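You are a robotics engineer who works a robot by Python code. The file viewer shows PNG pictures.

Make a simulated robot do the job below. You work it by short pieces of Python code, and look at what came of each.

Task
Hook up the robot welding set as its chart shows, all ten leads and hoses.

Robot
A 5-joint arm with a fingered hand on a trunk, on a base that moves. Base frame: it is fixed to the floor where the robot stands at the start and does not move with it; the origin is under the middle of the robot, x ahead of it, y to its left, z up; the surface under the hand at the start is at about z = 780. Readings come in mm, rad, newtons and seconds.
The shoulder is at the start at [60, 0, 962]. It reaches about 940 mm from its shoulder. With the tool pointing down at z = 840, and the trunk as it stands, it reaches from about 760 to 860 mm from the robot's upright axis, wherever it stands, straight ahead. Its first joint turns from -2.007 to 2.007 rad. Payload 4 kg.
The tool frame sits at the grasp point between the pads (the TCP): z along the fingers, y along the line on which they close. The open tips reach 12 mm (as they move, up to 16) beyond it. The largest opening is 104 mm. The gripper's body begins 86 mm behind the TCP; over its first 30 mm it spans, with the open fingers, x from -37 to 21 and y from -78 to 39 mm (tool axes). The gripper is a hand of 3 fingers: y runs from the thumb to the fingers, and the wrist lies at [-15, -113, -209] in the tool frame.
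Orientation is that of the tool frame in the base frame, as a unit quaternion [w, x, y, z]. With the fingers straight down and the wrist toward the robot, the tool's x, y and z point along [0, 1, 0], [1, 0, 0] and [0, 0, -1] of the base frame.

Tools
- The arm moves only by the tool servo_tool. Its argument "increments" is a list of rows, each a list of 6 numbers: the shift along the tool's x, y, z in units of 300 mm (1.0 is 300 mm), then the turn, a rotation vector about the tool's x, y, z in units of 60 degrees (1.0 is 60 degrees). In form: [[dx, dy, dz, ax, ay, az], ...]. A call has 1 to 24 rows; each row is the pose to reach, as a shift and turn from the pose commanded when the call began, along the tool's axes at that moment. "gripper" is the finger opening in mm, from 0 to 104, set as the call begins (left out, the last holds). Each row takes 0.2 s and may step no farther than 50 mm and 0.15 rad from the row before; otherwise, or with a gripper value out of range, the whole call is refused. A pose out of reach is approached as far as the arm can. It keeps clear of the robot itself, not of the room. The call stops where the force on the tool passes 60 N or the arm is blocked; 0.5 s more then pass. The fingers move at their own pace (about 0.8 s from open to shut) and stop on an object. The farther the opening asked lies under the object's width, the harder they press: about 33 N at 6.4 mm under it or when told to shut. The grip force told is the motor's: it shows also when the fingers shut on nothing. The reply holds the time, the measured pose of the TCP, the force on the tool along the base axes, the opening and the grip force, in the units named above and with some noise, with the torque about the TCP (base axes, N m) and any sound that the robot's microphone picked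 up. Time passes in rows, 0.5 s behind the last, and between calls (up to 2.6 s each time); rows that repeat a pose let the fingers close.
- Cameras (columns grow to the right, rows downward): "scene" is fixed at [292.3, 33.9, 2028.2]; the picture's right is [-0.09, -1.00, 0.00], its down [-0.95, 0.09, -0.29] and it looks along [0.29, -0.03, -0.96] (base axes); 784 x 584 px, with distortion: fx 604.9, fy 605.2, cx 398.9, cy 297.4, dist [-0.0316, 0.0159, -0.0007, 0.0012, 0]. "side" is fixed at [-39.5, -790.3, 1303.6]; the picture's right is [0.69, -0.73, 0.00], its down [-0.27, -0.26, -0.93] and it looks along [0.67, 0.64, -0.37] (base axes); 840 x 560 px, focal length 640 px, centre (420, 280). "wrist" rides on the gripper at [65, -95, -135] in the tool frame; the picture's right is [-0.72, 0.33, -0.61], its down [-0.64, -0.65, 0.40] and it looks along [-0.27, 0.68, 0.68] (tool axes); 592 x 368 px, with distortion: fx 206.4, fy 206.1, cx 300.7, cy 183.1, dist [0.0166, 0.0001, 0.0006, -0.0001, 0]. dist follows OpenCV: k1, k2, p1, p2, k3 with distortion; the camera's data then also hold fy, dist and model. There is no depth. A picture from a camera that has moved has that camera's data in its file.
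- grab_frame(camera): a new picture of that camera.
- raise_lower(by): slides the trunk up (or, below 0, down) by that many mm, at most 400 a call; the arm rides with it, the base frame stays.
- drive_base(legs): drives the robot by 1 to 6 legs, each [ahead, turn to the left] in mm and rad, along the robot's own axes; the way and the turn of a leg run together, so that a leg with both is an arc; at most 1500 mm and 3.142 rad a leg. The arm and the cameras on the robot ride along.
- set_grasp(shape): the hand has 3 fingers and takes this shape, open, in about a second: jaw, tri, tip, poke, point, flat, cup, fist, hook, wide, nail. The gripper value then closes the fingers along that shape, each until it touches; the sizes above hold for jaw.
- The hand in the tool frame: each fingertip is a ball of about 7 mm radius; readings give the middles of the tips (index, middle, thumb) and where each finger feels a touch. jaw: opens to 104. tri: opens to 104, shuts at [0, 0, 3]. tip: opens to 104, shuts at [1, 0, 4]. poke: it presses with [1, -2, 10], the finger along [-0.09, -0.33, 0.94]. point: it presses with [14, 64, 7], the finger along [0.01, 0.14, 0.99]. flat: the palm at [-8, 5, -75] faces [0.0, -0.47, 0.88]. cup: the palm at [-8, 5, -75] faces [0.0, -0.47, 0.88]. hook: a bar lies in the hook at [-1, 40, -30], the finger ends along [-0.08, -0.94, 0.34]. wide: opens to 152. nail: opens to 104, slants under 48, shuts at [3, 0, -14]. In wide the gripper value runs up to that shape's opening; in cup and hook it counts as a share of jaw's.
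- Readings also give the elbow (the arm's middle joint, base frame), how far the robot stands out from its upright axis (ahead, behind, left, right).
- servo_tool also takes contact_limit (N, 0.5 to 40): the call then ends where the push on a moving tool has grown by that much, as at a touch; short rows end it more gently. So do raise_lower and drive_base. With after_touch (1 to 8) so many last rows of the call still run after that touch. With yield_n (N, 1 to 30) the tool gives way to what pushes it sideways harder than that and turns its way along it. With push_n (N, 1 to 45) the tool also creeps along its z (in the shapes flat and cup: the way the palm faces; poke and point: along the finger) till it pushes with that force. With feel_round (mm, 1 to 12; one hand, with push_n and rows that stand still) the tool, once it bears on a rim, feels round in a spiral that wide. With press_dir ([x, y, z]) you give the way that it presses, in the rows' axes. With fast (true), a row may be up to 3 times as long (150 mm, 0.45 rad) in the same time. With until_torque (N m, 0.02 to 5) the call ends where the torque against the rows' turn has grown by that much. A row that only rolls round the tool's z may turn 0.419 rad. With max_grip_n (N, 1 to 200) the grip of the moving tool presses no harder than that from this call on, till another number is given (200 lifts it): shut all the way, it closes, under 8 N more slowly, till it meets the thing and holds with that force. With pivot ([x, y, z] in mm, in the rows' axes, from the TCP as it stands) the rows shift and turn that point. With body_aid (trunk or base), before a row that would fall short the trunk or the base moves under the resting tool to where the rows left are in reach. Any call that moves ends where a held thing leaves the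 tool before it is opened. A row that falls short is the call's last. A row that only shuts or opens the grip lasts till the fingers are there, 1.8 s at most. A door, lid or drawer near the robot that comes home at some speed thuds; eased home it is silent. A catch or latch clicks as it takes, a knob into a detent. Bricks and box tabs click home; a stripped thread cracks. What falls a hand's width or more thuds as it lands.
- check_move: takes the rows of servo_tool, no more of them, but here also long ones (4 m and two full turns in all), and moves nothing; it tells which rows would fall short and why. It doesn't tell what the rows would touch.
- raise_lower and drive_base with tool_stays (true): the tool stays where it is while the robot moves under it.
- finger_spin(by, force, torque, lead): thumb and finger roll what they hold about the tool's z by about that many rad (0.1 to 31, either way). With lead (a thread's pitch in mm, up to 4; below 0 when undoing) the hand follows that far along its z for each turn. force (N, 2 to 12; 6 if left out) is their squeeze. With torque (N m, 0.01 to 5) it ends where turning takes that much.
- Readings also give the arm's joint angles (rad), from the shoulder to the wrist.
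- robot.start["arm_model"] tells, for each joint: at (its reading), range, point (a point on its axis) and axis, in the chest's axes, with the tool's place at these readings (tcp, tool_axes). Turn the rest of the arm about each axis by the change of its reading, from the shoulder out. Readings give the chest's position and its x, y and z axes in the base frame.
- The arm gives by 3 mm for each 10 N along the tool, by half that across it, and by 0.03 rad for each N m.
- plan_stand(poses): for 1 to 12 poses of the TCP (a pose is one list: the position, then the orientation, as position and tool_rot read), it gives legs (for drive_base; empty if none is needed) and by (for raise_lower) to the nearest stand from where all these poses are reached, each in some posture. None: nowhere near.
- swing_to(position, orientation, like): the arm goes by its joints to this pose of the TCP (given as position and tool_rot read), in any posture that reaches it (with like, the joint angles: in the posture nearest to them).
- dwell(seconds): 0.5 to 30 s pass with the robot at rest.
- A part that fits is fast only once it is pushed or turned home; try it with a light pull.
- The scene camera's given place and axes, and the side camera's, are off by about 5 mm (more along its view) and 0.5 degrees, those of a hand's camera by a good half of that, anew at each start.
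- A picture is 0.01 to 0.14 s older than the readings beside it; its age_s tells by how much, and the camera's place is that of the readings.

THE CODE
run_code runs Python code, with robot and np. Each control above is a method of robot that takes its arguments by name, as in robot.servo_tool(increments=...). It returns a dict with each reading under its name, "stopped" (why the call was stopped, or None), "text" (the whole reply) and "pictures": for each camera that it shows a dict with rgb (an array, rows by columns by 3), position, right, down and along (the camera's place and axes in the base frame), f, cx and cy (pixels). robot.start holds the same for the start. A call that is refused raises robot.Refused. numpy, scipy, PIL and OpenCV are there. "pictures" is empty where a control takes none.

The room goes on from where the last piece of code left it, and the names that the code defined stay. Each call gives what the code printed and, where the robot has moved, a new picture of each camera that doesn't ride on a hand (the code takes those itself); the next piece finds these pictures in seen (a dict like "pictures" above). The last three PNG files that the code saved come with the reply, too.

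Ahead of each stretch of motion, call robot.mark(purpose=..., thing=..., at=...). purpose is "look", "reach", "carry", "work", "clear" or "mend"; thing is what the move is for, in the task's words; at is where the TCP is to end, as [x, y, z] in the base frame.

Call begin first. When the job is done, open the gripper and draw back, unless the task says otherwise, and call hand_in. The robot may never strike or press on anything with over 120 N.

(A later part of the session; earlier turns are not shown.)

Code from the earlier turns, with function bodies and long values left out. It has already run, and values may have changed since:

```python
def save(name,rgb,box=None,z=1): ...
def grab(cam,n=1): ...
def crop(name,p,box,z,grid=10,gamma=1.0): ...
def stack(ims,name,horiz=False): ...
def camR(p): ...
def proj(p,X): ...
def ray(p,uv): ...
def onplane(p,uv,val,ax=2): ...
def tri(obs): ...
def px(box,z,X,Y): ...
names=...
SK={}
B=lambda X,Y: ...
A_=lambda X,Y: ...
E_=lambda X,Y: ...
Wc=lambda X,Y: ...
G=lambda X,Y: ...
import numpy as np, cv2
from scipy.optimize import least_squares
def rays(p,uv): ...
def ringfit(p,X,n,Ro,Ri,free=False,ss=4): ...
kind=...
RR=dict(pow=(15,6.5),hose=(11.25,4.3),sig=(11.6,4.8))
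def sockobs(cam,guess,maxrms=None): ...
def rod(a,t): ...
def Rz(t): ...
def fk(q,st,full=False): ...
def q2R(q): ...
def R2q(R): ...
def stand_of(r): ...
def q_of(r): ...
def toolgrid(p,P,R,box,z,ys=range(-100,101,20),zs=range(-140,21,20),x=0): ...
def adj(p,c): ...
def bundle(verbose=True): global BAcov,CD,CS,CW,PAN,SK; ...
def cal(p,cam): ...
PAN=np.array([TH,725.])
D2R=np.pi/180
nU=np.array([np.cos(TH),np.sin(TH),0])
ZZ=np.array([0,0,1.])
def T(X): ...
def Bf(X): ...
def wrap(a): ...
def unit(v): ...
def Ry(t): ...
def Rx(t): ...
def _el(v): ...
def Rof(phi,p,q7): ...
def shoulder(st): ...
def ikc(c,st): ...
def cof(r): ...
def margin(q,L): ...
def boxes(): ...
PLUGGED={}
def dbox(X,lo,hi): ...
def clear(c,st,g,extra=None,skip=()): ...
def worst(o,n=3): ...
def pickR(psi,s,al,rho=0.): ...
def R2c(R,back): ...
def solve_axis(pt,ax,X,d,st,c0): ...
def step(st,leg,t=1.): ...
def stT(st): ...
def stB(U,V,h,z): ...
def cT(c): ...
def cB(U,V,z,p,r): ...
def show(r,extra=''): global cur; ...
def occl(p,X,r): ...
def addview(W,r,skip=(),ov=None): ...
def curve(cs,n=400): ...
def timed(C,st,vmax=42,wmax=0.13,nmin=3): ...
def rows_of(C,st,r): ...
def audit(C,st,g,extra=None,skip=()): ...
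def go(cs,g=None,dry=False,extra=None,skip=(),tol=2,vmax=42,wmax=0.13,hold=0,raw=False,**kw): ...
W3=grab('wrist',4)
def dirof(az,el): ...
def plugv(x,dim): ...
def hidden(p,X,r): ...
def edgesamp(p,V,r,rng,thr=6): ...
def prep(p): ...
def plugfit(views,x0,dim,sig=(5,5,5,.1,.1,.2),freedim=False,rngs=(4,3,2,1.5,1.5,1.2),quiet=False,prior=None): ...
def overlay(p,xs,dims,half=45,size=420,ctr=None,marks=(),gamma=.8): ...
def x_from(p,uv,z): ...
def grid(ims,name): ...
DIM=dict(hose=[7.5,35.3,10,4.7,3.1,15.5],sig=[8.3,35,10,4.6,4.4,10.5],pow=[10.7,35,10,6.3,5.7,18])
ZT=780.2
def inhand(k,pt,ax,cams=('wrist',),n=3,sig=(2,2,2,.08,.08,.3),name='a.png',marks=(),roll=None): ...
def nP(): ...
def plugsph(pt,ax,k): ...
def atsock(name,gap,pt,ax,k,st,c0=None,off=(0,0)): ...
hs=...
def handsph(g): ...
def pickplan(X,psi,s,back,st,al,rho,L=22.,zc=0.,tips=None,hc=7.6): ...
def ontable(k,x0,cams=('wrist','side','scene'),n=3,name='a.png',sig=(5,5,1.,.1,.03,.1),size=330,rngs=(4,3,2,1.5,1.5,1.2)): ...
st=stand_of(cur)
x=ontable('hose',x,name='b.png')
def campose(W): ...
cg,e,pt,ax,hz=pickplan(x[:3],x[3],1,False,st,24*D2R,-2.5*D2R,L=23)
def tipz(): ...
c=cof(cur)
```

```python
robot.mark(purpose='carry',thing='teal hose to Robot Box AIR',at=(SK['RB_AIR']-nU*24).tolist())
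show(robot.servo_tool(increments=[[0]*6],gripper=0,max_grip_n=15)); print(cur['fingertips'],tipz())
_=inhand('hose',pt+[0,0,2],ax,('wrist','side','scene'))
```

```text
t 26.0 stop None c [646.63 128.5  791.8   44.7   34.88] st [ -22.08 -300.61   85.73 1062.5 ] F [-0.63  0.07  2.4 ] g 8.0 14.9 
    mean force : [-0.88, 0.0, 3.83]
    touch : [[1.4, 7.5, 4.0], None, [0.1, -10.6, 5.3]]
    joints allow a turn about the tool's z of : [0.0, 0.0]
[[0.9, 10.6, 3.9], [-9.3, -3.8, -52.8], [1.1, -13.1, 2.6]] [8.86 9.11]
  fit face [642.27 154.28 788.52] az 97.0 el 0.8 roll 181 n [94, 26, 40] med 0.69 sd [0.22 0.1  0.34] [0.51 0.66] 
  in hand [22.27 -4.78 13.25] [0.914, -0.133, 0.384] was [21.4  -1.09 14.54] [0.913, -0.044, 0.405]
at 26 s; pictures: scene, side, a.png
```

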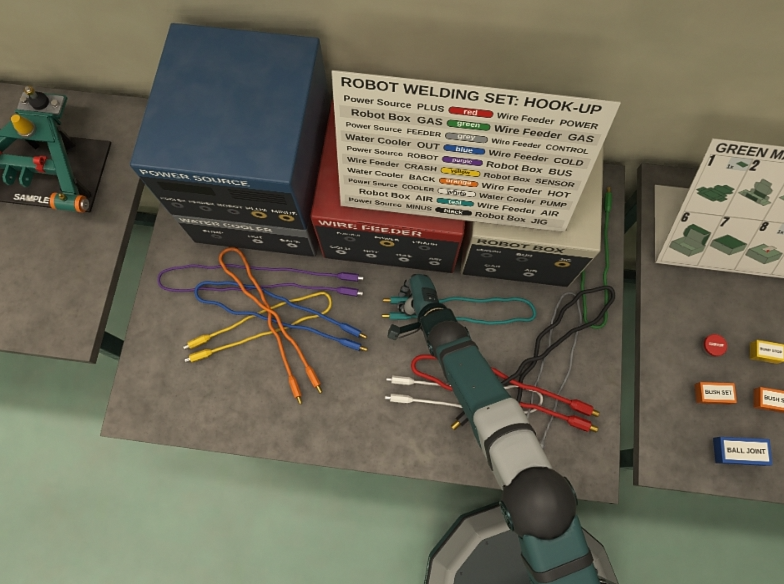

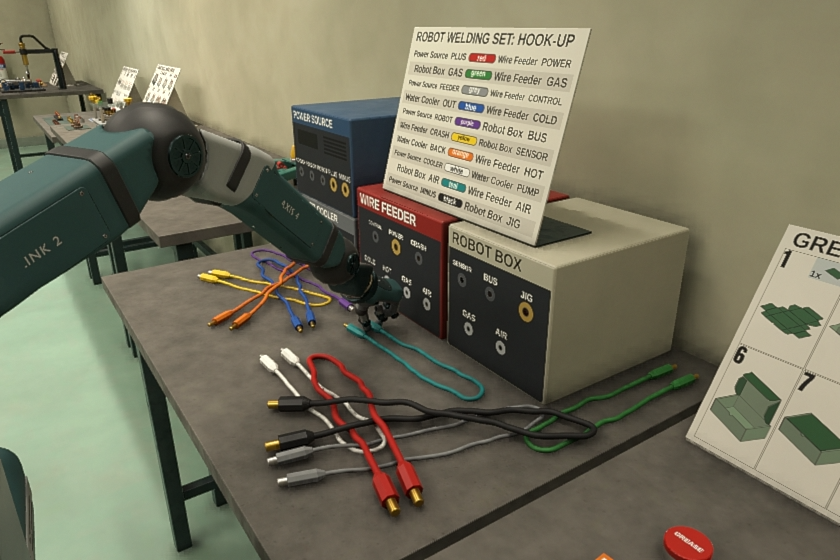

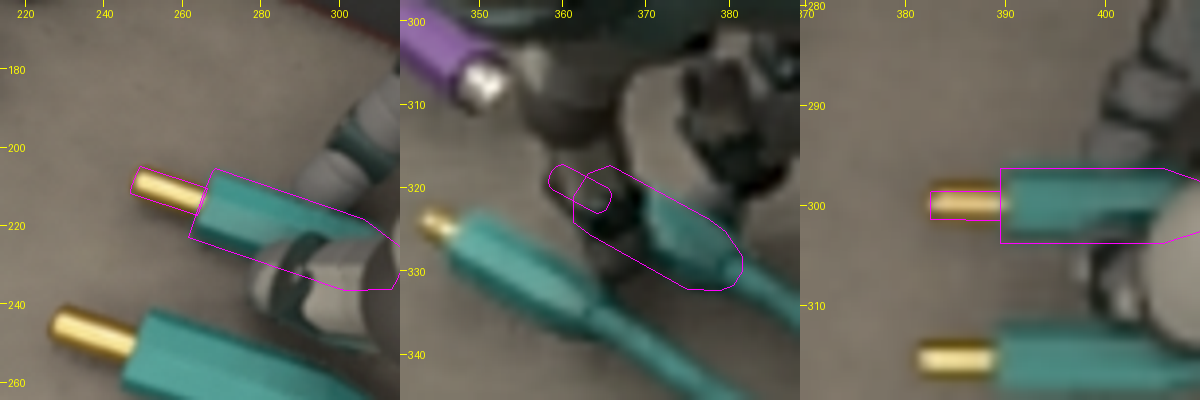

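```python
pt,ax=_[0],_[1]; st=stand_of(cur); c0=cof(cur)
ci=atsock('RB_AIR',-15.5,pt,ax,'hose',st); print(cT(ci),ikc(ci,st)[2],worst(clear(ci,st,12)[0]))
cp=atsock('RB_AIR',14,pt,ax,'hose',st)
def carry(ws,k,lift=(3,8,16),vmax=30,wmax=.11,skip=(),dry=False):
    st=stand_of(cur); c0=cof(cur); pre=[c0+np.r_[ZZ*l,0,0] for l in lift]
    C=timed(curve([pre[-1] if pre else c0]+list(ws)),st,vmax,wmax)
    return go(pre+list(C),raw=True,extra=plugsph(pt,ax,k),tol=-1.5,skip=skip,dry=dry)
w1=c0+np.r_[-nU*5+ZZ*70,0,0]; w2=0.5*(c0+cp)+np.r_[-nU*40+ZZ*70,0,0]; w3=cp+np.r_[-nU*30+ZZ*25,0,0]
carry([w1,w2,w3,cp],'hose')
print(cur['fingertips'])
W4=grab('wrist',4)
crop('b.png',W4,(60,40,420,368),3,20,0.8)
_=inhand('hose',pt,ax,('wrist','side','scene'),marks=[SK['RB_AIR']])
```

```text
[ 695.13 -134.77  837.01   76.79  117.19] 637.6004278345038 [('RB', 1.2), ('chart', 17.6), ('tips', 38.3)]
rows 23 clear [('table', 3.3), ('tips', 3.5), ('RB', 13.8), ('WF', 36.8)] margin 0.58
t 31.1 stop None c [ 665.78 -135.45  838.     76.59  117.6 ] st [ -21.81 -300.45   85.61 1062.5 ] F [-0.23  1.08  1.  ] g 7.8 15.0 
    touch : [[0.9, 6.3, 4.2], None, [1.3, -9.1, 4.1]]
    joints allow a turn about the tool's z of : [0.0, 0.0]
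   err [ 0.16 -0.81  1.   -0.19  0.1 ]
[[0.8, 9.9, 3.8], [-8.7, -1.7, -58.8], [2.9, -13.4, 2.6]]
  fit face [ 690.88 -135.83  836.15] az -14.8 el -5.0 roll -126 n [89, 0, 39] med 0.47 sd [0.11 0.09 0.52] [0.23 1.12] 
  in hand [22.61 -1.89 10.89] [0.951, 0.113, 0.289] was [22.27 -4.78 13.25] [0.914, -0.133, 0.384]
at 31 s; pictures: scene, side, b.png, a.png
```

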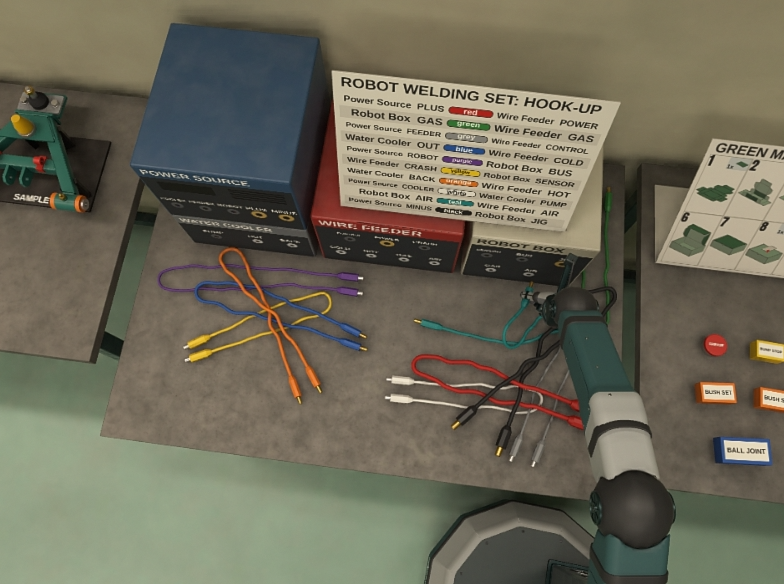

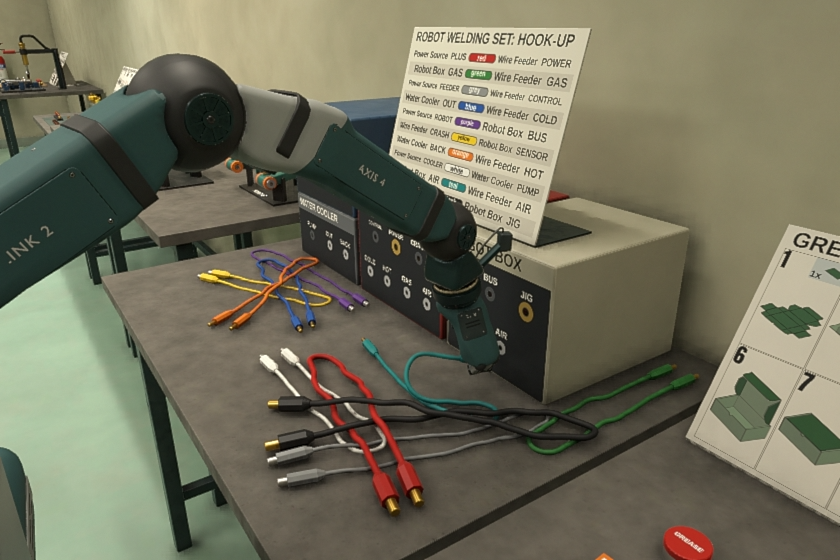

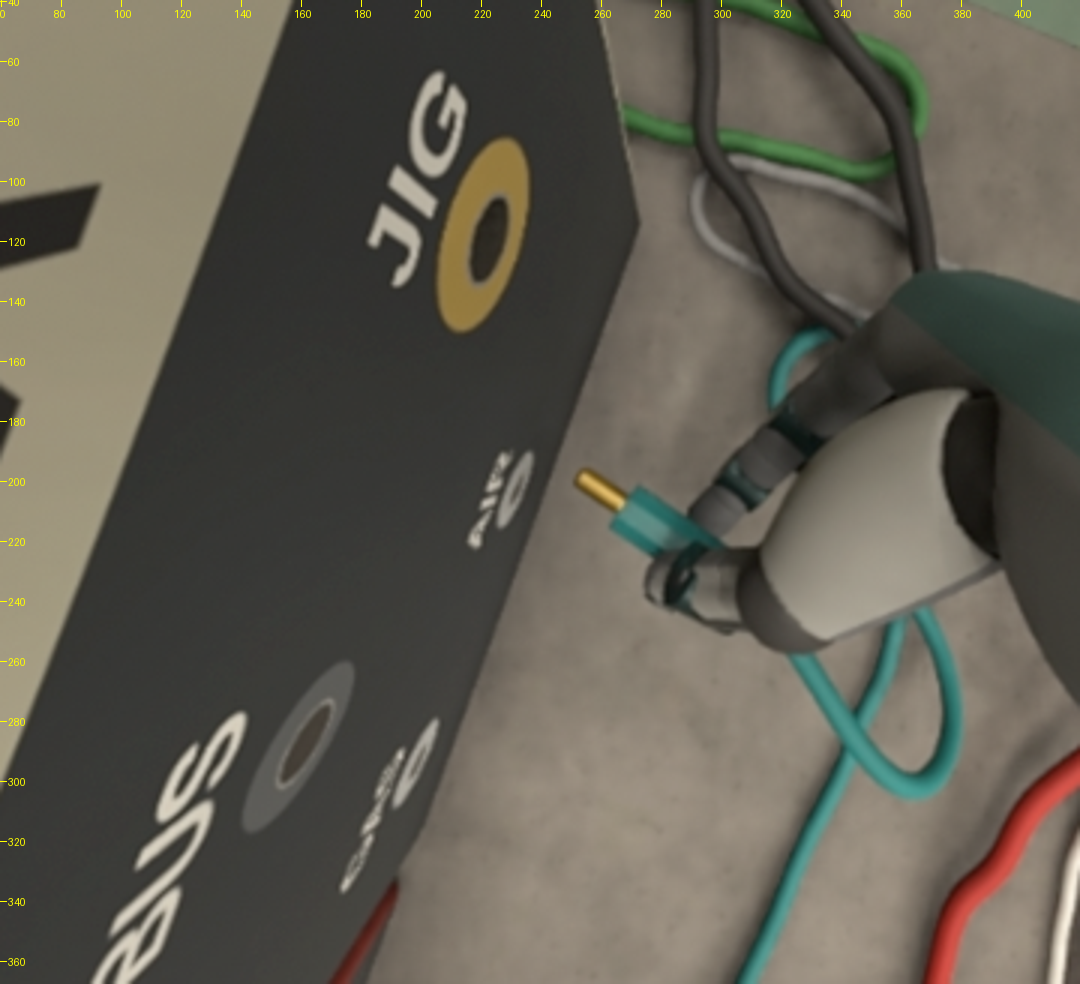

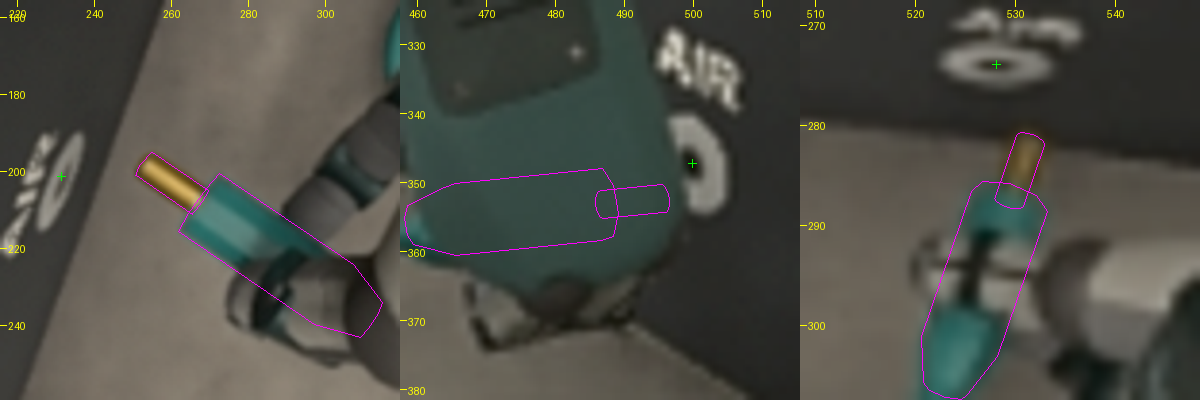

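```python
addview(W4,cur); s_=bundle()
def inhand(k,pt,ax,cams=('wrist','side','scene'),n=3,name='a.png',marks=(),vs=None,size=380,rngs=(5,4,3,2,1.5,1.2),pw=1.):
    if vs is None: vs=[(grab(c,n),c) for c in cams]
    P,R=campose(vs[0][0]); d=R@ax; X=P+R@pt
    u=unit(np.cross(ZZ,d)); w=np.cross(d,u); y=R[:,1]
    x0=np.r_[X,np.arctan2(d[1],d[0]),np.arcsin(d[2]),np.arctan2(y@w,y@u)]
    tp=np.array(cur['fingertips'])[[0,2]]; mid=tp.mean(0); ly=unit(tp[0]-tp[1])
    def prior(x):
        p_=R.T@(x[:3]-P); a_=R.T@dirof(x[3],x[4]); q=p_+a_*((mid-p_)@a_)-mid; nz=unit(np.cross(a_,ly))*np.sign(a_[0])
        return np.r_[2*pw*(q@ly+0.45)/0.4,2*pw*(q@nz-1.5)/1.2,2*(a_@ly)/0.09,(p_-pt)@ax/3,(a_-ax)/0.2,(x[5]-x0[5])/.3]
    V=[(cal(p,c),cur) for p,c in vs]
    x=plugfit(V,x0,DIM[k],prior=prior,rngs=rngs)
    pt2=R.T@(x[:3]-P); ax2=R.T@dirof(x[3],x[4]); print('  in hand',pt2,np.round(ax2,3).tolist(),'was',pt,np.round(ax,3).tolist(),'prior',prior(x)[:3]/2)
    if name: grid([[overlay(p,[x],[DIM[k]],size=size,ctr=x[:3],marks=marks) for p,_ in V]],name)
    return pt2,ax2,x,vs
H=inhand('hose',_[0],_[1],marks=[SK['RB_AIR']]); 
H2=inhand('hose',_[0],_[1],marks=[SK['RB_AIR']],vs=H[3],pw=0.05,name=None); 
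Pt,Rt=campose(H[3][0][0]); print(T(Pt),T(cur['position']))
cc=Pt+Rt@np.array([68,-102,-142]); print('cam',T(cc))
ms=[cal(H[3][0][0],'wrist')['position'],cc]
grid([[overlay(cal(p,c),[],[],half=60,size=500,ctr=cc,marks=ms,gamma=.6) for p,c in H[3][1:]]],'b.png')
```

```text
RB_JIG [ 1.11 -1.51  0.55] 5.8 60.0
   RB_AIR [ 1.72 -1.75  0.62] 8.2 84.0
rms 0.39 n 228
scene [ -1.19   0.62 -15.95] [-0.06  0.23 -0.07] sd [1.63 1.28 1.42] [0.06 0.08 0.09]
side [-0.59  0.91 -7.65] [-0.09 -0.12  0.26] sd [1.56 1.21 1.96] [0.05 0.09 0.06]
wrist [ 0.09  2.21 -3.11] [-0.06 -0.12  0.36] sd [0.65 0.54 1.  ] [0.08 0.05 0.07]
yaw -12.33 U 721.7+-0.5 rows [985.91 840.84 915.97 835.95 915.94 835.99] 1.0560816865484788 V sd 1.1579057272921887 0.9895327589848307 dU [-0.05  0.05 -0.03  0.03]
{'PS_COOLER': 578.1, 'PS_FEEDER': 522.8, 'PS_ROBOT': 467.9, 'PS_PLUS': 417.9, 'PS_MINUS': 364.7, 'WC_PUMP': 543.2, 'WC_OUT': 453.0, 'WC_BACK': 377.9, 'WF_CONTROL': 247.7, 'WF_POWER': 172.4, 'WF_CRASH': 97.4, 'WF_COLD': 272.7, 'WF_HOT': 207.6, 'WF_GAS': 137.5, 'WF_AIR': 72.3, 'RB_SENSOR': -27.7, 'RB_BUS': -98.0, 'RB_JIG': -178.1, 'RB_GAS': -47.7, 'RB_AIR': -127.9}
  fit face [ 691.8  -135.83  833.41] az -15.1 el -3.1 roll -129 n [83, 0, 38] med 0.48 sd [0.09 0.09 0.41] [0.23 0.97] 
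  in hand [23.44 -0.25 10.98] [0.96, 0.095, 0.262] was [22.61 -1.89 10.89] [0.951, 0.113, 0.289] prior [-0.25  0.3   0.24]
  fit face [ 691.75 -135.84  833.63] az -15.1 el -3.5 roll -129 n [83, 0, 38] med 0.47 sd [0.12 0.1  0.51] [0.23 1.16] 
  in hand [23.44 -0.38 10.79] [0.958, 0.1, 0.267] was [22.61 -1.89 10.89] [0.951, 0.113, 0.289] prior [-0.04  0.    0.3 ]
[ 666.13 -134.04  836.25] [ 665.78 -135.45  838.  ]
cam [ 686.48 -167.08 1019.79]
at 31 s; pictures: a.png, b.png
```

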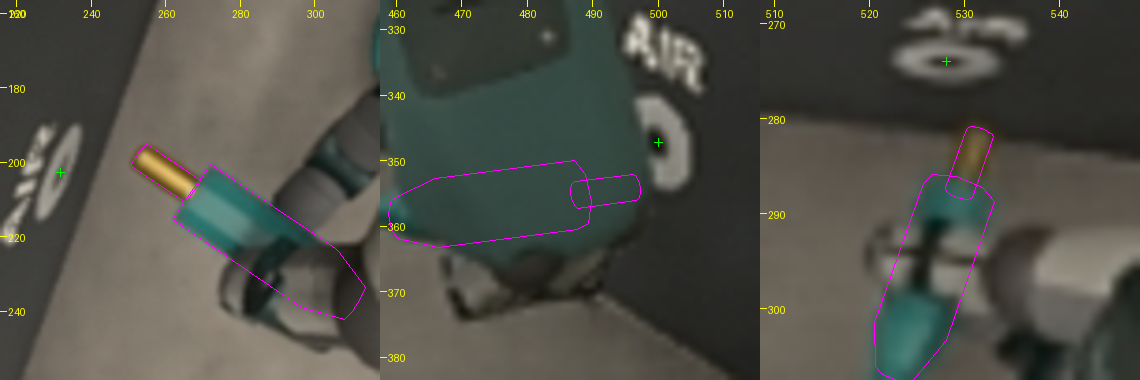

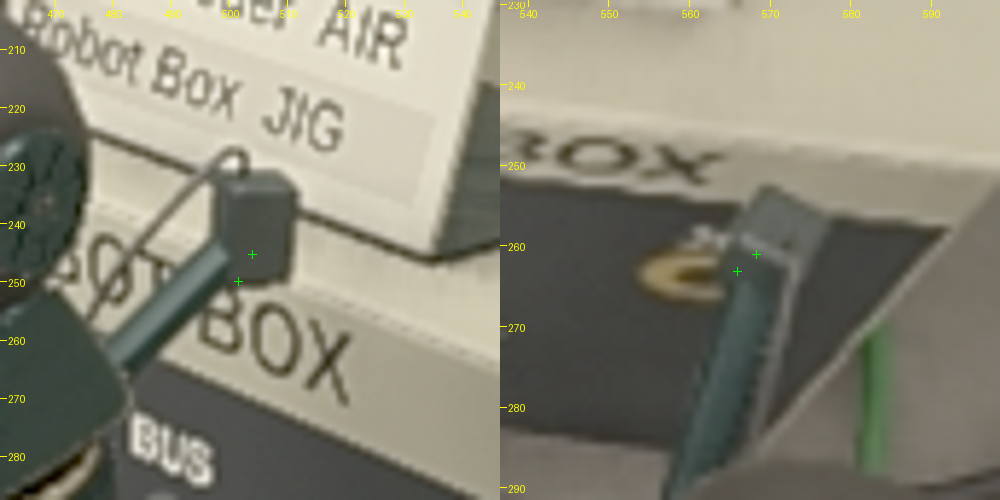

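```python
hs=hs.replace("S.append([68,-102,-142,19]); seg((55,-102,-150),(20,-100,-175),10,3)","S.append([66.5,-99.5,-139.5,12]); S.append([70.5,-109.5,-149.5,13]); seg((58,-104,-150),(20,-100,-175),7,4)"); exec(hs)
def boxes():
    return dict(PS=([721.5,325,700],[1080,610,1128]),WF=([721.5,27,700],[1080,313,1001]),RB=([721.5,-227,700],[1000,10,998]),
      nchart=([780,-750,700],[980,-400,1075]),nthings=([280,-1200,700],[900,-480,830]),lthings=([850,760,700],[1250,1200,1000]))
def sync(W):
    global cur
    P,R=campose(W); cur=dict(cur); cur['position']=P.tolist(); cur['tool_rot']=R2q(R)
pt,ax=H[0],H[1]; sync(H[3][0][0]); st=stand_of(cur)
ci=atsock('RB_AIR',-15.5,pt,ax,'hose',st); print(cT(ci),ikc(ci,st)[2],worst(clear(ci,st,12)[0]))
cp=atsock('RB_AIR',5,pt,ax,'hose',st)
go([cp],vmax=8,wmax=.07)
print(cur['fingertips'])
H=inhand('hose',pt,ax,marks=[SK['RB_AIR']])
def tiperr(H,name,k):
    x=H[2]; e=x[:3]+dirof(x[3],x[4])*DIM[k][5]-SK[name]; n=nP(); o=np.array([e@n,e@np.cross(ZZ,n),e[2]]); print('  tip-socket',o,'ang',np.degrees([wrap(x[3]-PAN[0]),x[4]])); return o
tiperr(H,'RB_AIR','hose')
```

```text
[ 695.82 -135.48  837.76   74.44  101.2 ] 636.0159084602368 [('RB', 11.4), ('chart', 27.0), ('tips', 39.6)]
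rows 6 clear [('RB', 24.0), ('tips', 39.1), ('table', 44.5), ('chart', 46.9)] margin 0.57
t 32.5 stop None c [ 676.87 -137.06  838.3    74.89  101.14] st [ -21.81 -300.45   85.61 1062.5 ] F [-0.04  1.63 -0.4 ] g 8.6 14.4 
    touch : [[1.2, 5.9, 3.4], None, [2.1, -8.4, 3.8]]
    joints allow a turn about the tool's z of : [0.0, 0.0]
   err [ 1.55 -1.66  0.54  0.46 -0.26]
[[0.8, 9.9, 3.8], [-8.7, -1.7, -58.8], [2.9, -13.4, 2.6]]
  fit face [ 701.95 -131.79  837.35] az -1.7 el -0.4 roll -131 n [89, 16, 36] med 0.41 sd [0.08 0.06 0.43] [0.19 0.73] 
  in hand [23.72 -0.31 10.01] [0.962, 0.118, 0.246] was [23.44 -0.25 10.98] [0.96, 0.095, 0.262] prior [-1.79 -0.19  0.48]
  tip-socket [-3.76 -1.52  1.25] ang [-1.45 -0.43]
at 32 s; pictures: scene, side, a.png
```

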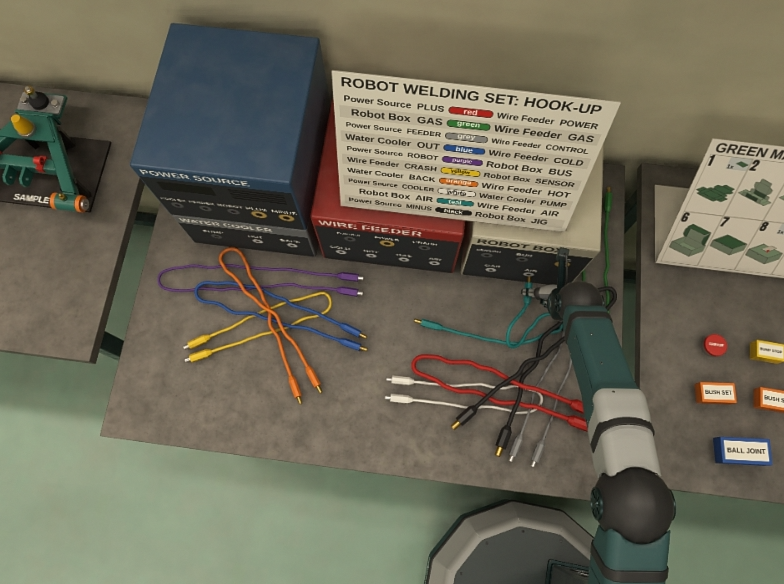

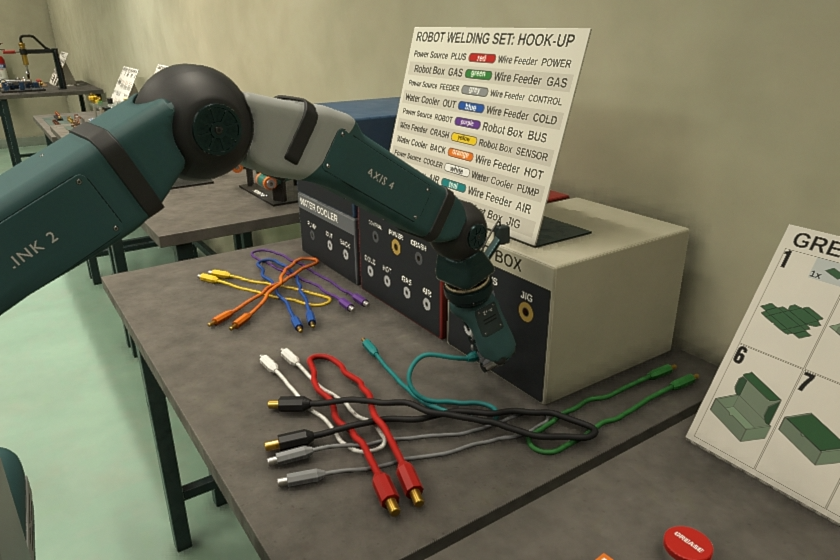

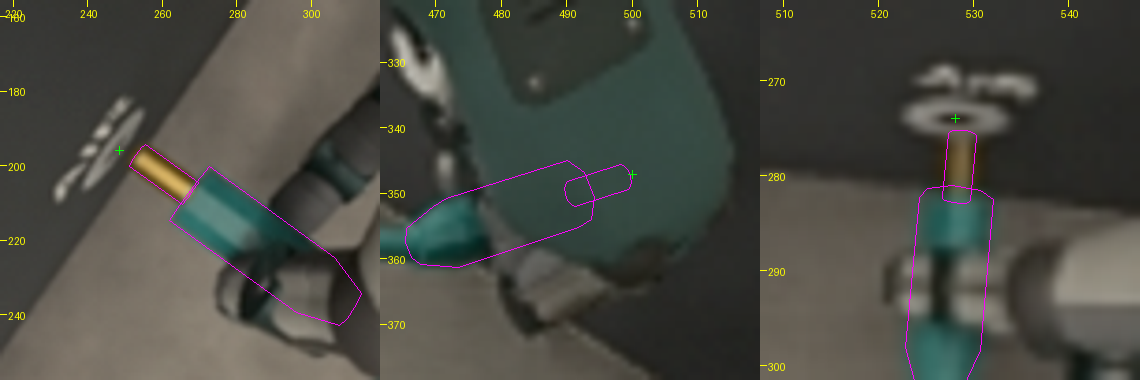

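```python
def refine(W,skip=(),quiet=False):
    """returns the wrist picture with its (uncorrected-mount) pose fitted to the visible sockets"""
    Wc=cal(W,'wrist'); g={}; wt={}
    for n in names:
        if n in skip or n in PLUGGED: continue
        v=SK[n]-Wc['position']
        if v@Wc['along']<30 or np.linalg.norm(v)>330 or unit(v)@nU<0.07 or occl(Wc,SK[n],cur): continue
        res=ringfit(Wc,SK[n],nP(),*RR[kind[n]])
        if res and res[1]<0.22*res[2][1] and res[2][1]>12 and np.linalg.norm(res[0]-proj(Wc,SK[n])[0])<7: g[n]=res[0]; wt[n]=0.25 if unit(v)@nU>0.2 else 0.5
    if not g: print('  no rings'); return W
    X=np.array([SK[k] for k in g]); U=np.array(list(g.values())); w=np.array(list(wt.values()))[:,None]
    f=lambda e:np.r_[((proj(cal(adj(W,e),'wrist'),X)-U)/w).ravel(),e/np.array([.8,.8,.8,.002,.002,.002])]
    s=least_squares(f,np.zeros(6),loss='soft_l1',x_scale='jac'); W2=adj(W,s.x)
    if not quiet: print('  rings',list(g),'shift',T(W2['position']-W['position']),np.degrees(s.x[3:]),'res',np.abs(s.fun[:-6]*np.repeat(w,2)).max().round(2))
    return W2
vs=[(refine(H[3][0][0]),'wrist')]+H[3][1:]
H=inhand('hose',H[0],H[1],marks=[SK['RB_AIR']],vs=vs); e=tiperr(H,'RB_AIR','hose')
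```

```text
rings ['RB_BUS', 'RB_JIG', 'RB_GAS', 'RB_AIR'] shift [-0.84 -0.64 -0.28] [-0.04  0.02  0.01] res 0.32
  fit face [ 700.91 -132.28  836.5 ] az -1.7 el -2.3 roll -132 n [88, 18, 39] med 0.45 sd [0.08 0.06 0.43] [0.2  0.73] 
  in hand [23.5  -0.02 10.47] [0.953, 0.138, 0.268] was [23.72 -0.31 10.01] [0.962, 0.118, 0.246] prior [-2.22 -0.22  0.72]
  tip-socket [-4.8  -2.03 -0.1 ] ang [-1.51 -2.26]
at 32 s; pictures: a.png
```

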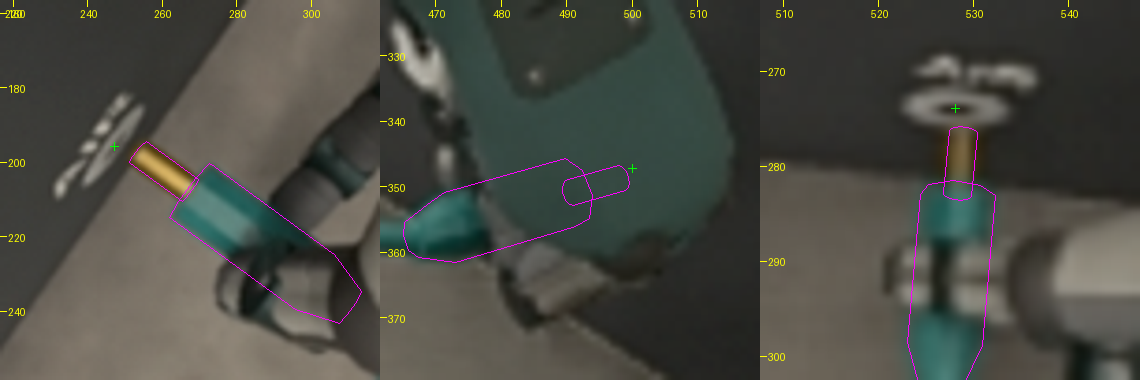

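```python
pt,ax=H[0],H[1]; sync(H[3][0][0]); st=stand_of(cur)
robot.mark(purpose='work',thing='teal plug into Robot Box AIR',at=atsock('RB_AIR',-15.5,pt,ax,'hose',st)[:3].tolist())
def depth(name,k):
    P=np.array(cur['position']); R=q2R(cur['tool_rot']); e=P+R@(pt+ax*DIM[k][5])-SK[name]; n=nP(); return np.array([e@n,e@np.cross(ZZ,n),e[2]])
C=[atsock('RB_AIR',g_,pt,ax,'hose',st) for g_ in(3.5,3,1,-2,-5,-8,-11,-14,-17)]
go(C,raw=True,contact_limit=8); print(depth('RB_AIR','hose'),cur['fingertips'])
def look(k,name,pw=1.,nm='a.png'):
    vs=[(refine(grab('wrist',3)),'wrist'),(grab('side',3),'side'),(grab('scene',3),'scene')]
    H=inhand(k,pt,ax,marks=[SK[name]],vs=vs,pw=pw,name=nm); tiperr(H,name,k); return H
H=look('hose','RB_AIR')
```

```text
rows 9 clear [('RB', 12.6), ('chart', 30.6), ('tips', 39.8), ('table', 45.6)] margin 0.56
t 34.5 stop stopped in row 8: the force on the tool changed by as much as was asked; the commanded pose now lies on the row's line, as far along as the tool got c [ 687.6  -134.15  839.2    72.32   99.84] st [ -21.98 -300.59   85.61 1062.5 ] F [-0.01  1.02  1.4 ] g 7.5 15.3 
    touch : [[0.9, 4.7, 4.4], None, [-2.1, -7.1, 5.2]]
    joints allow a turn about the tool's z of : [0.0, 0.0]
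    stopped in row 8 : the force on the tool changed by as much as was asked; the commanded pose now lies on the row's line, as far along as the tool got
   err [-9.87  1.56  2.49 -0.3   0.44]
[7.14 1.38 2.7 ] [[0.7, 8.7, 2.8], [-8.7, -1.7, -58.8], [-0.7, -11.8, 2.4]]
  rings ['RB_BUS', 'RB_JIG', 'RB_GAS'] shift [-0.21 -0.48 -0.24] [-0.    0.02 -0.05] res 0.22
  fit face [ 707.57 -129.49  835.09] az -5.3 el 7.8 roll -135 n [81, 24, 45] med 0.59 sd [0.12 0.05 0.51] [0.2  0.85] 
  in hand [18.97 -0.57 10.04] [0.986, 0.121, 0.119] was [23.5  -0.02 10.47] [0.953, 0.138, 0.268] prior [-2.19  3.03  2.11]
  tip-socket [ 1.66 -0.17  1.2 ] ang [-5.09  7.77]
at 35 s; pictures: scene, side, a.png
```

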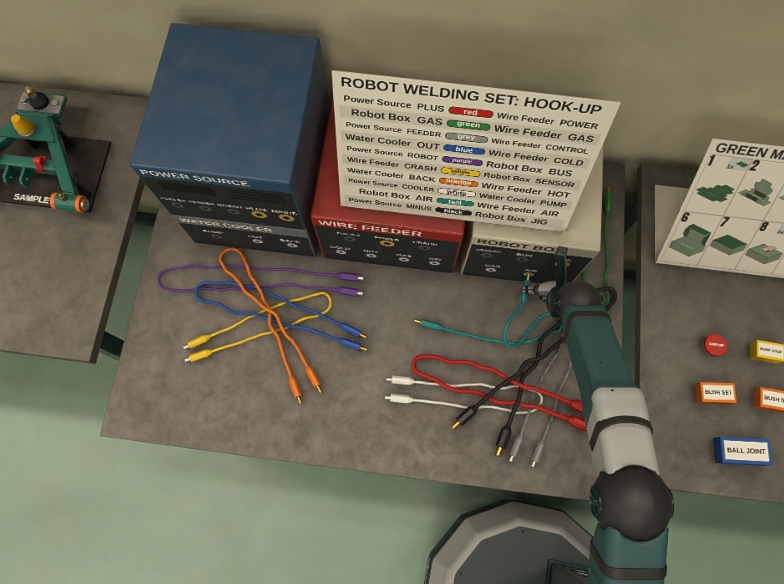

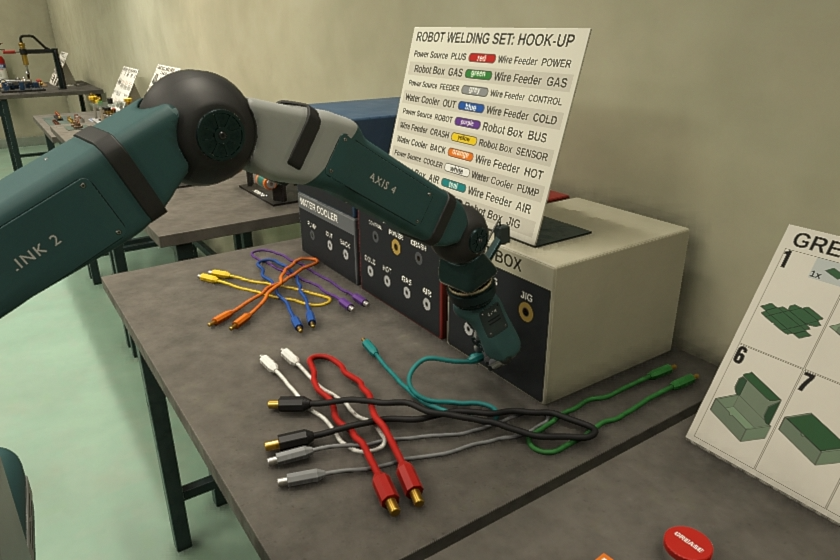

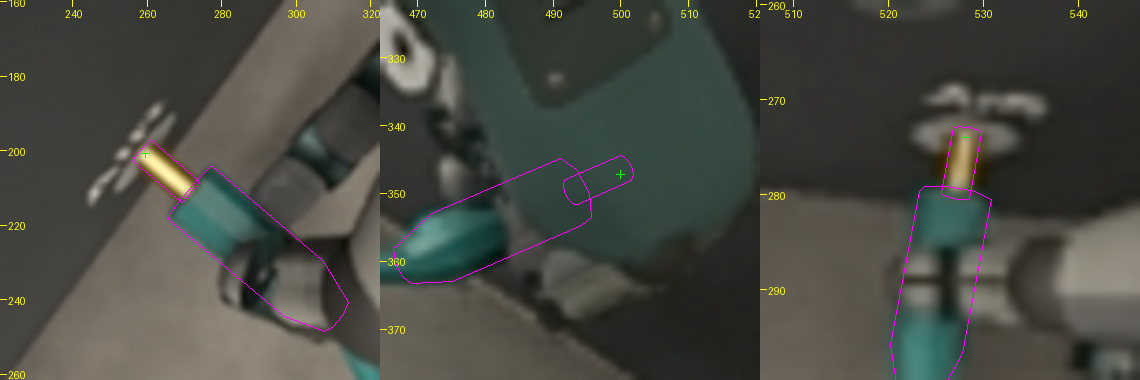

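```python
W=grab('wrist',6); D=grab('side',6); S=grab('scene',6)
grid([[crop(None,W,(235,175,325,265),7,10,0.7),crop(None,D,(450,325,520,385),10,10,0.55)],[crop(None,S,(505,262,555,312),10,10,0.6),crop(None,W3,(260,60,350,130),7,10,0.7)]],'a.png')
print(cur['text'])
```

```text
t: 34.5
position: [644.2, -275.3, 839.2]
tool_rot: [-0.315, 0.926, -0.081, 0.189]
ft_force: [0.2, 1.0, 1.4]
wrist_torque: [0.03, 0.03, -0.04]
gripper_width: 7.5
finger_force: 15.3
shape: tip
fingertips: [[0.7, 8.7, 2.8], [-8.7, -1.7, -58.8], [-0.7, -11.8, 2.4]]
touch: [[0.9, 4.7, 4.4], -, [-2.1, -7.1, 5.2]]
joint angles: [1.391, 0.984, 0.0, 1.168, 0.0, 0.679, 1.742]
elbow: [233.5, -263.7, 1217.9]
joints allow a turn about the tool's z of: [0.0, 0.0]
trunk travel left (down, up): [-575.0, 415.0]
robot x, y, heading: [-83.4, -291.3, 1.283]
stands out: [286.0, 286.0, 326.0, 717.0]
chest position: [-84.5, -289.3, 1062.5]
chest axes: [[0.2833, 0.959, 0.0001], [-0.959, 0.2833, 0.0], [0.0, -0.0001, 1.0]]
stopped in row 8: the force on the tool changed by as much as was asked; the commanded pose now lies on the row's line, as far along as the tool got
at 35 s; pictures: a.png
```

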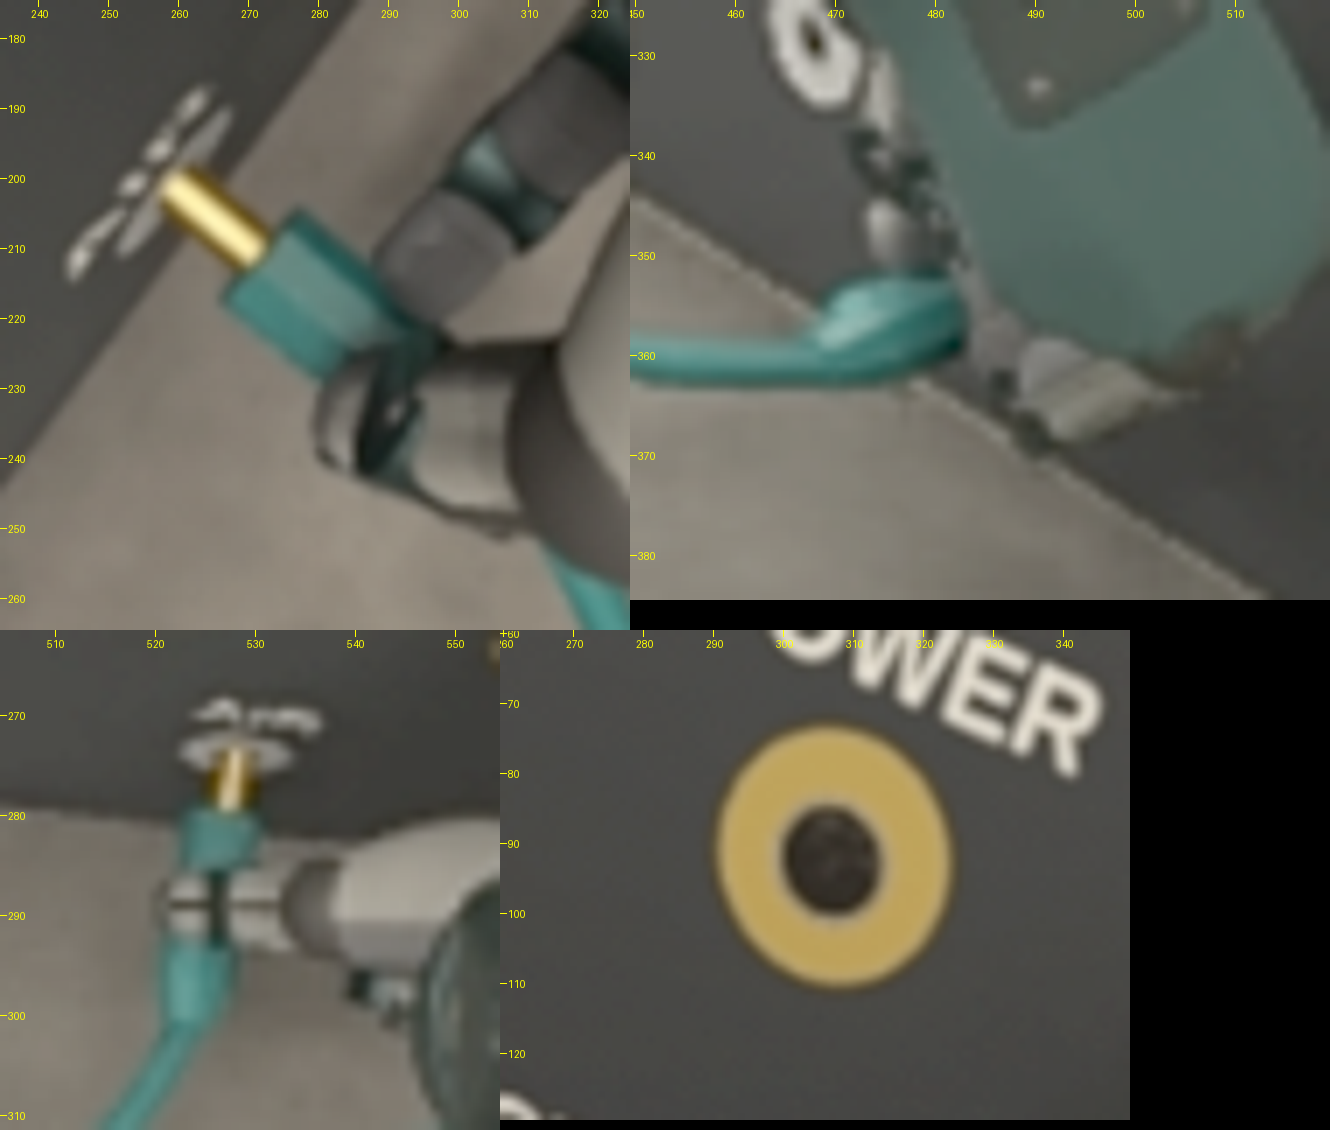

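```python
H=look('hose','RB_AIR',pw=0.5,nm=None)
pt,ax=H[0],H[1]; sync(H[3][0][0]); st=stand_of(cur); c0=cof(cur)
tp=np.array(cur['fingertips'])[[0,2]].mean(0); Lg=(pt-tp)@ax; gp=pt-ax*Lg
ax2=unit(ax*0.5+0.5*np.array([0.953,0.138,0.268])); pt2=gp+ax2*Lg
c1=atsock('RB_AIR',-2.5,pt2,ax2,'hose',st); print(cT(c0),cT(c1),worst(clear(atsock('RB_AIR',-15.5,pt2,ax2,'hose',st),st,10)[0]))
C=[c0+(c1-c0)*t for t in np.linspace(1/6,1,6)]
def pdir(): return (q2R(cur['tool_rot']).T@nP()).tolist()
go(C,raw=True,push_n=3,press_dir=pdir(),hold=2); print(cur['fingertips'])
pt,ax=pt2,ax2
H=look('hose','RB_AIR',pw=0.5)
```

```text
rings ['RB_BUS', 'RB_JIG', 'RB_GAS'] shift [-0.21 -0.48 -0.23] [-0.    0.02 -0.05] res 0.22
  fit face [ 707.59 -129.47  834.93] az -5.3 el 7.5 roll -135 n [81, 24, 45] med 0.58 sd [0.12 0.05 0.5 ] [0.2  0.84] 
  in hand [18.94 -0.47 10.19] [0.985, 0.123, 0.122] was [23.5  -0.02 10.47] [0.953, 0.138, 0.268] prior [-1.03  1.55  2.14]
  tip-socket [ 1.69 -0.15  0.98] ang [-5.08  7.55]
[ 686.81 -134.83  836.36   72.22   99.84] [ 687.78 -137.72  840.25   76.34   96.8 ] [('RB', 7.7), ('chart', 16.3), ('tips', 42.8)]
rows 6 clear [('RB', 13.9), ('chart', 28.9), ('tips', 40.4), ('table', 46.3)] margin 0.54
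t 36.5 stop stopped in row 8: the held thing left the tool; the commanded pose is now the measured one c [ 690.87 -139.38  841.5    76.61   96.28] st [ -21.78 -300.54   85.61 1062.5 ] F [-0.53  0.09 -0.4 ] g 0.0 11.7 
    mean force : [-1.55, 0.61, 1.69]
    joints allow a turn about the tool's z of : [0.0, -0.349]
    stopped in row 8 : the held thing left the tool; the commanded pose is now the measured one
   err [ 3.09 -1.66  1.25  0.27 -0.51]
[[2.4, 5.3, 5.1], [-8.8, -2.4, -47.9], [-0.6, -7.2, 3.9]]
  no rings
  fit face [ 708.47 -131.34  833.32] az 3.8 el 7.1 roll -152 n [26, 13, 10] med 0.78 sd [0.2  0.2  1.12] [0.45 1.86] 
  in hand [15.81  2.68 13.38] [0.991, 0.004, 0.134] was [18.69 -0.31 11.64] [0.972, 0.131, 0.195] prior [5.39 2.11 2.74]
  tip-socket [ 2.61  0.41 -0.75] ang [3.99 7.11]
at 37 s; pictures: scene, side, a.png
```

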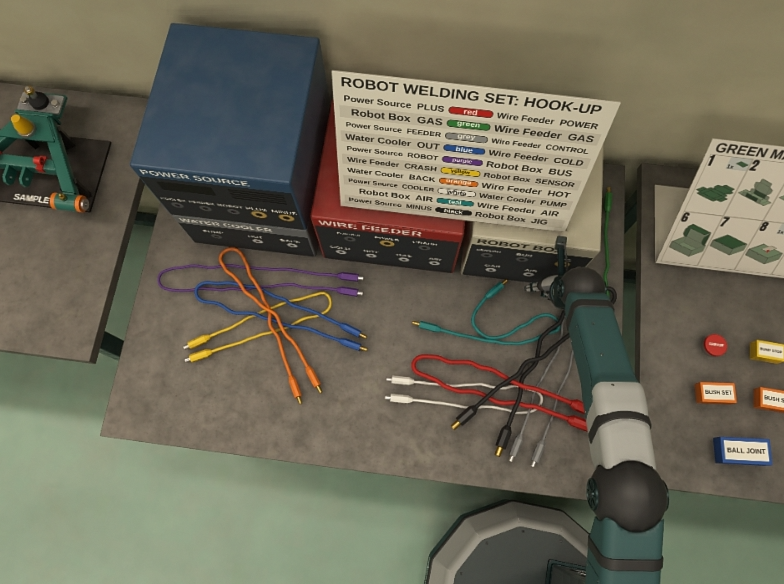

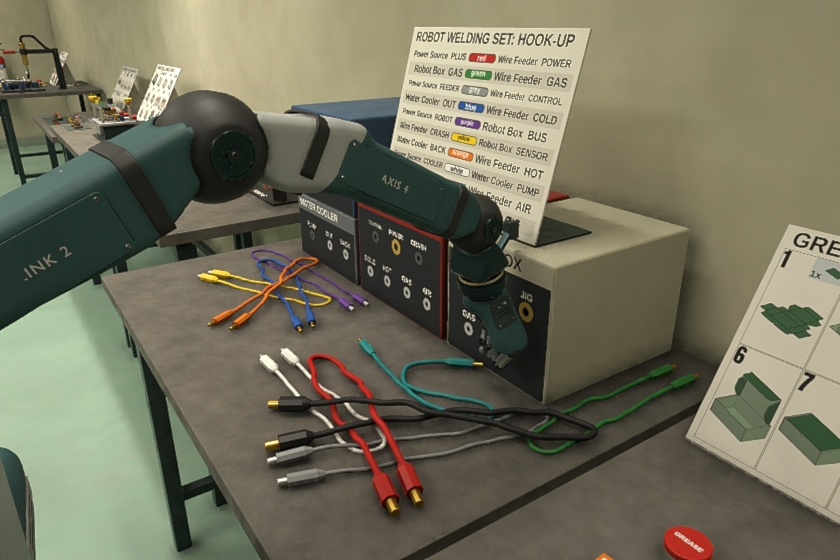

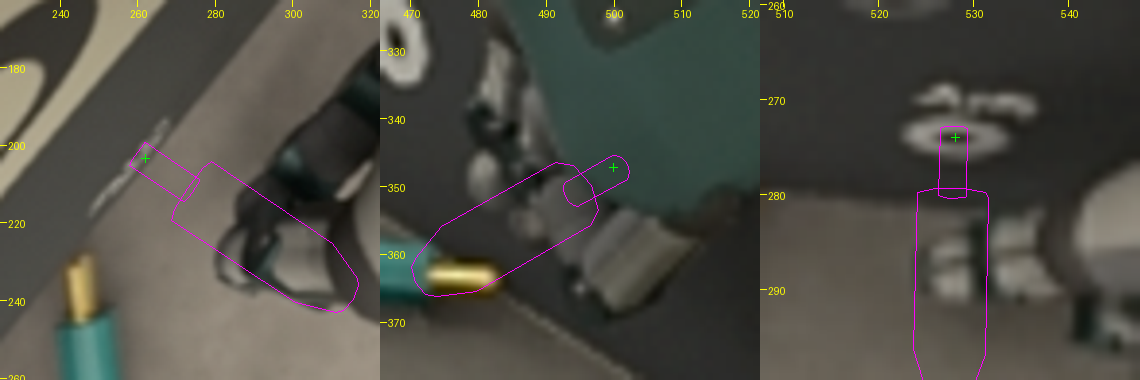

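```python
MISHAPS=['teal plug slid out at first lift (stayed on table)','teal plug slipped from the pinch at RB AIR, fell 5 cm on the table']
S=grab('scene',4); D=grab('side',4); W=grab('wrist',3)
grid([[crop(None,S,(400,260,570,360),5,10,0.8)],[crop(None,D,(350,325,520,425),5,10,0.8)]],'a.png')
```

```text
at 37 s; pictures: a.png
```

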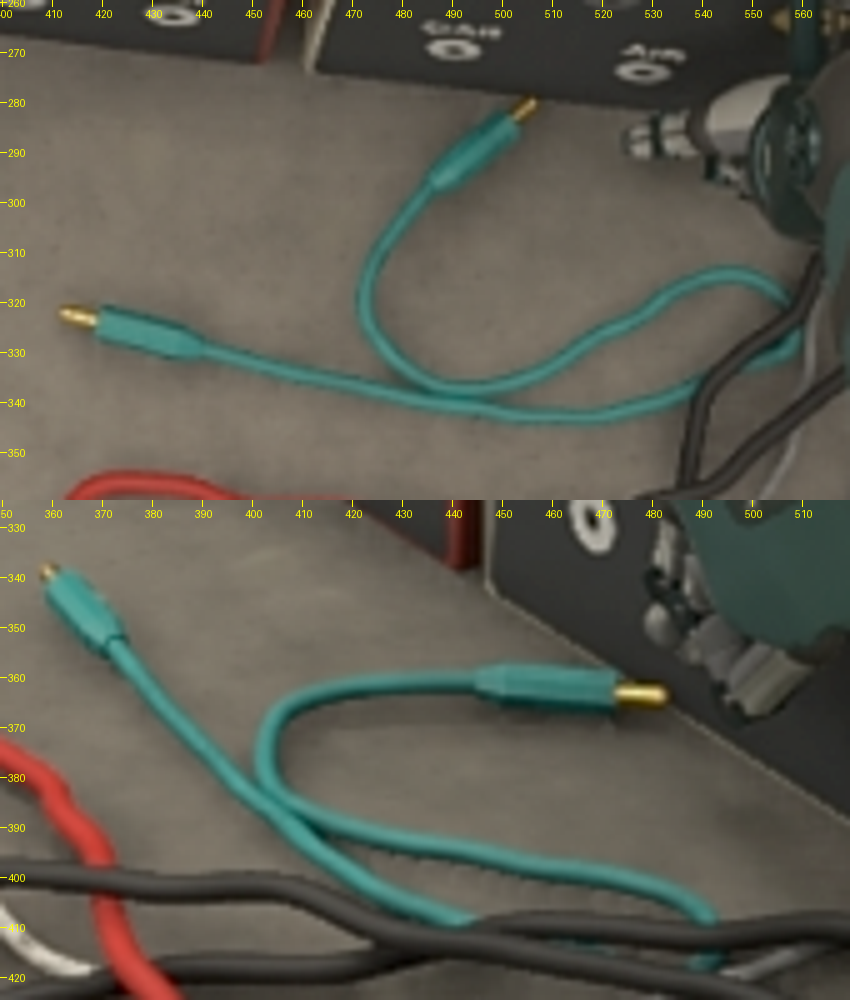

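```python
Sc=cal(S,'scene'); Dc=cal(D,'side')
a=lambda X,Y:px((400,260),5,X,Y); b=lambda X,Y:px((350,325),5,X,Y-500)
def x_tri(tipS,rearS,tipD,rearD,k):
    t,e1=tri([(Sc,tipS),(Dc,tipD)]); r_,e2=tri([(Sc,rearS),(Dc,rearD)]); d=unit(t-r_); print(T(t),T(r_),np.linalg.norm(t-r_).round(1),np.abs(e1).max().round(2),np.abs(e2).max().round(2))
    return np.r_[t-d*DIM[k][5],np.arctan2(d[1],d[0]),np.arcsin(d[2]),0]
x1=x_tri(a(535,100),a(432,188),b(666,695),b(477,682),'hose'); x2=x_tri(a(62,313),a(202,348),b(47,570),b(118,645),'hose')
vs=[(cal(W,'wrist'),cur),(Dc,cur),(Sc,cur)]
x1=plugfit(vs,x1,DIM['hose'],sig=(3,3,3,.1,.1,.5)); x2=plugfit(vs,x2,DIM['hose'],sig=(3,3,3,.1,.1,.5))
print(T(tri([(Sc,a(365,295)),(Dc,b(266,750))])[0]))
grid([[overlay(p,[x1],[DIM['hose']],size=330) for p,_ in vs]],'a.png')
```

```text
[719.62 -93.05 790.21] [674.06 -51.5  790.53] 61.7 0.04 0.12
[599.5  101.2  789.14] [591.82  40.02 788.96] 61.7 0.15 0.34
  fit face [707.88 -81.2  789.26] az -42.4 el -1.5 roll 3 n [126, 80, 57] med 0.53 sd [0.09 0.11 0.12] [0.15 0.31] 
  fit face [597.75  85.53 788.85] az 81.7 el -0.0 roll 3 n [0, 47, 62] med 0.28 sd [0.19 0.24 0.25] [0.34 0.59] 
[618.78 -24.84 774.42]
at 37 s; pictures: a.png
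```

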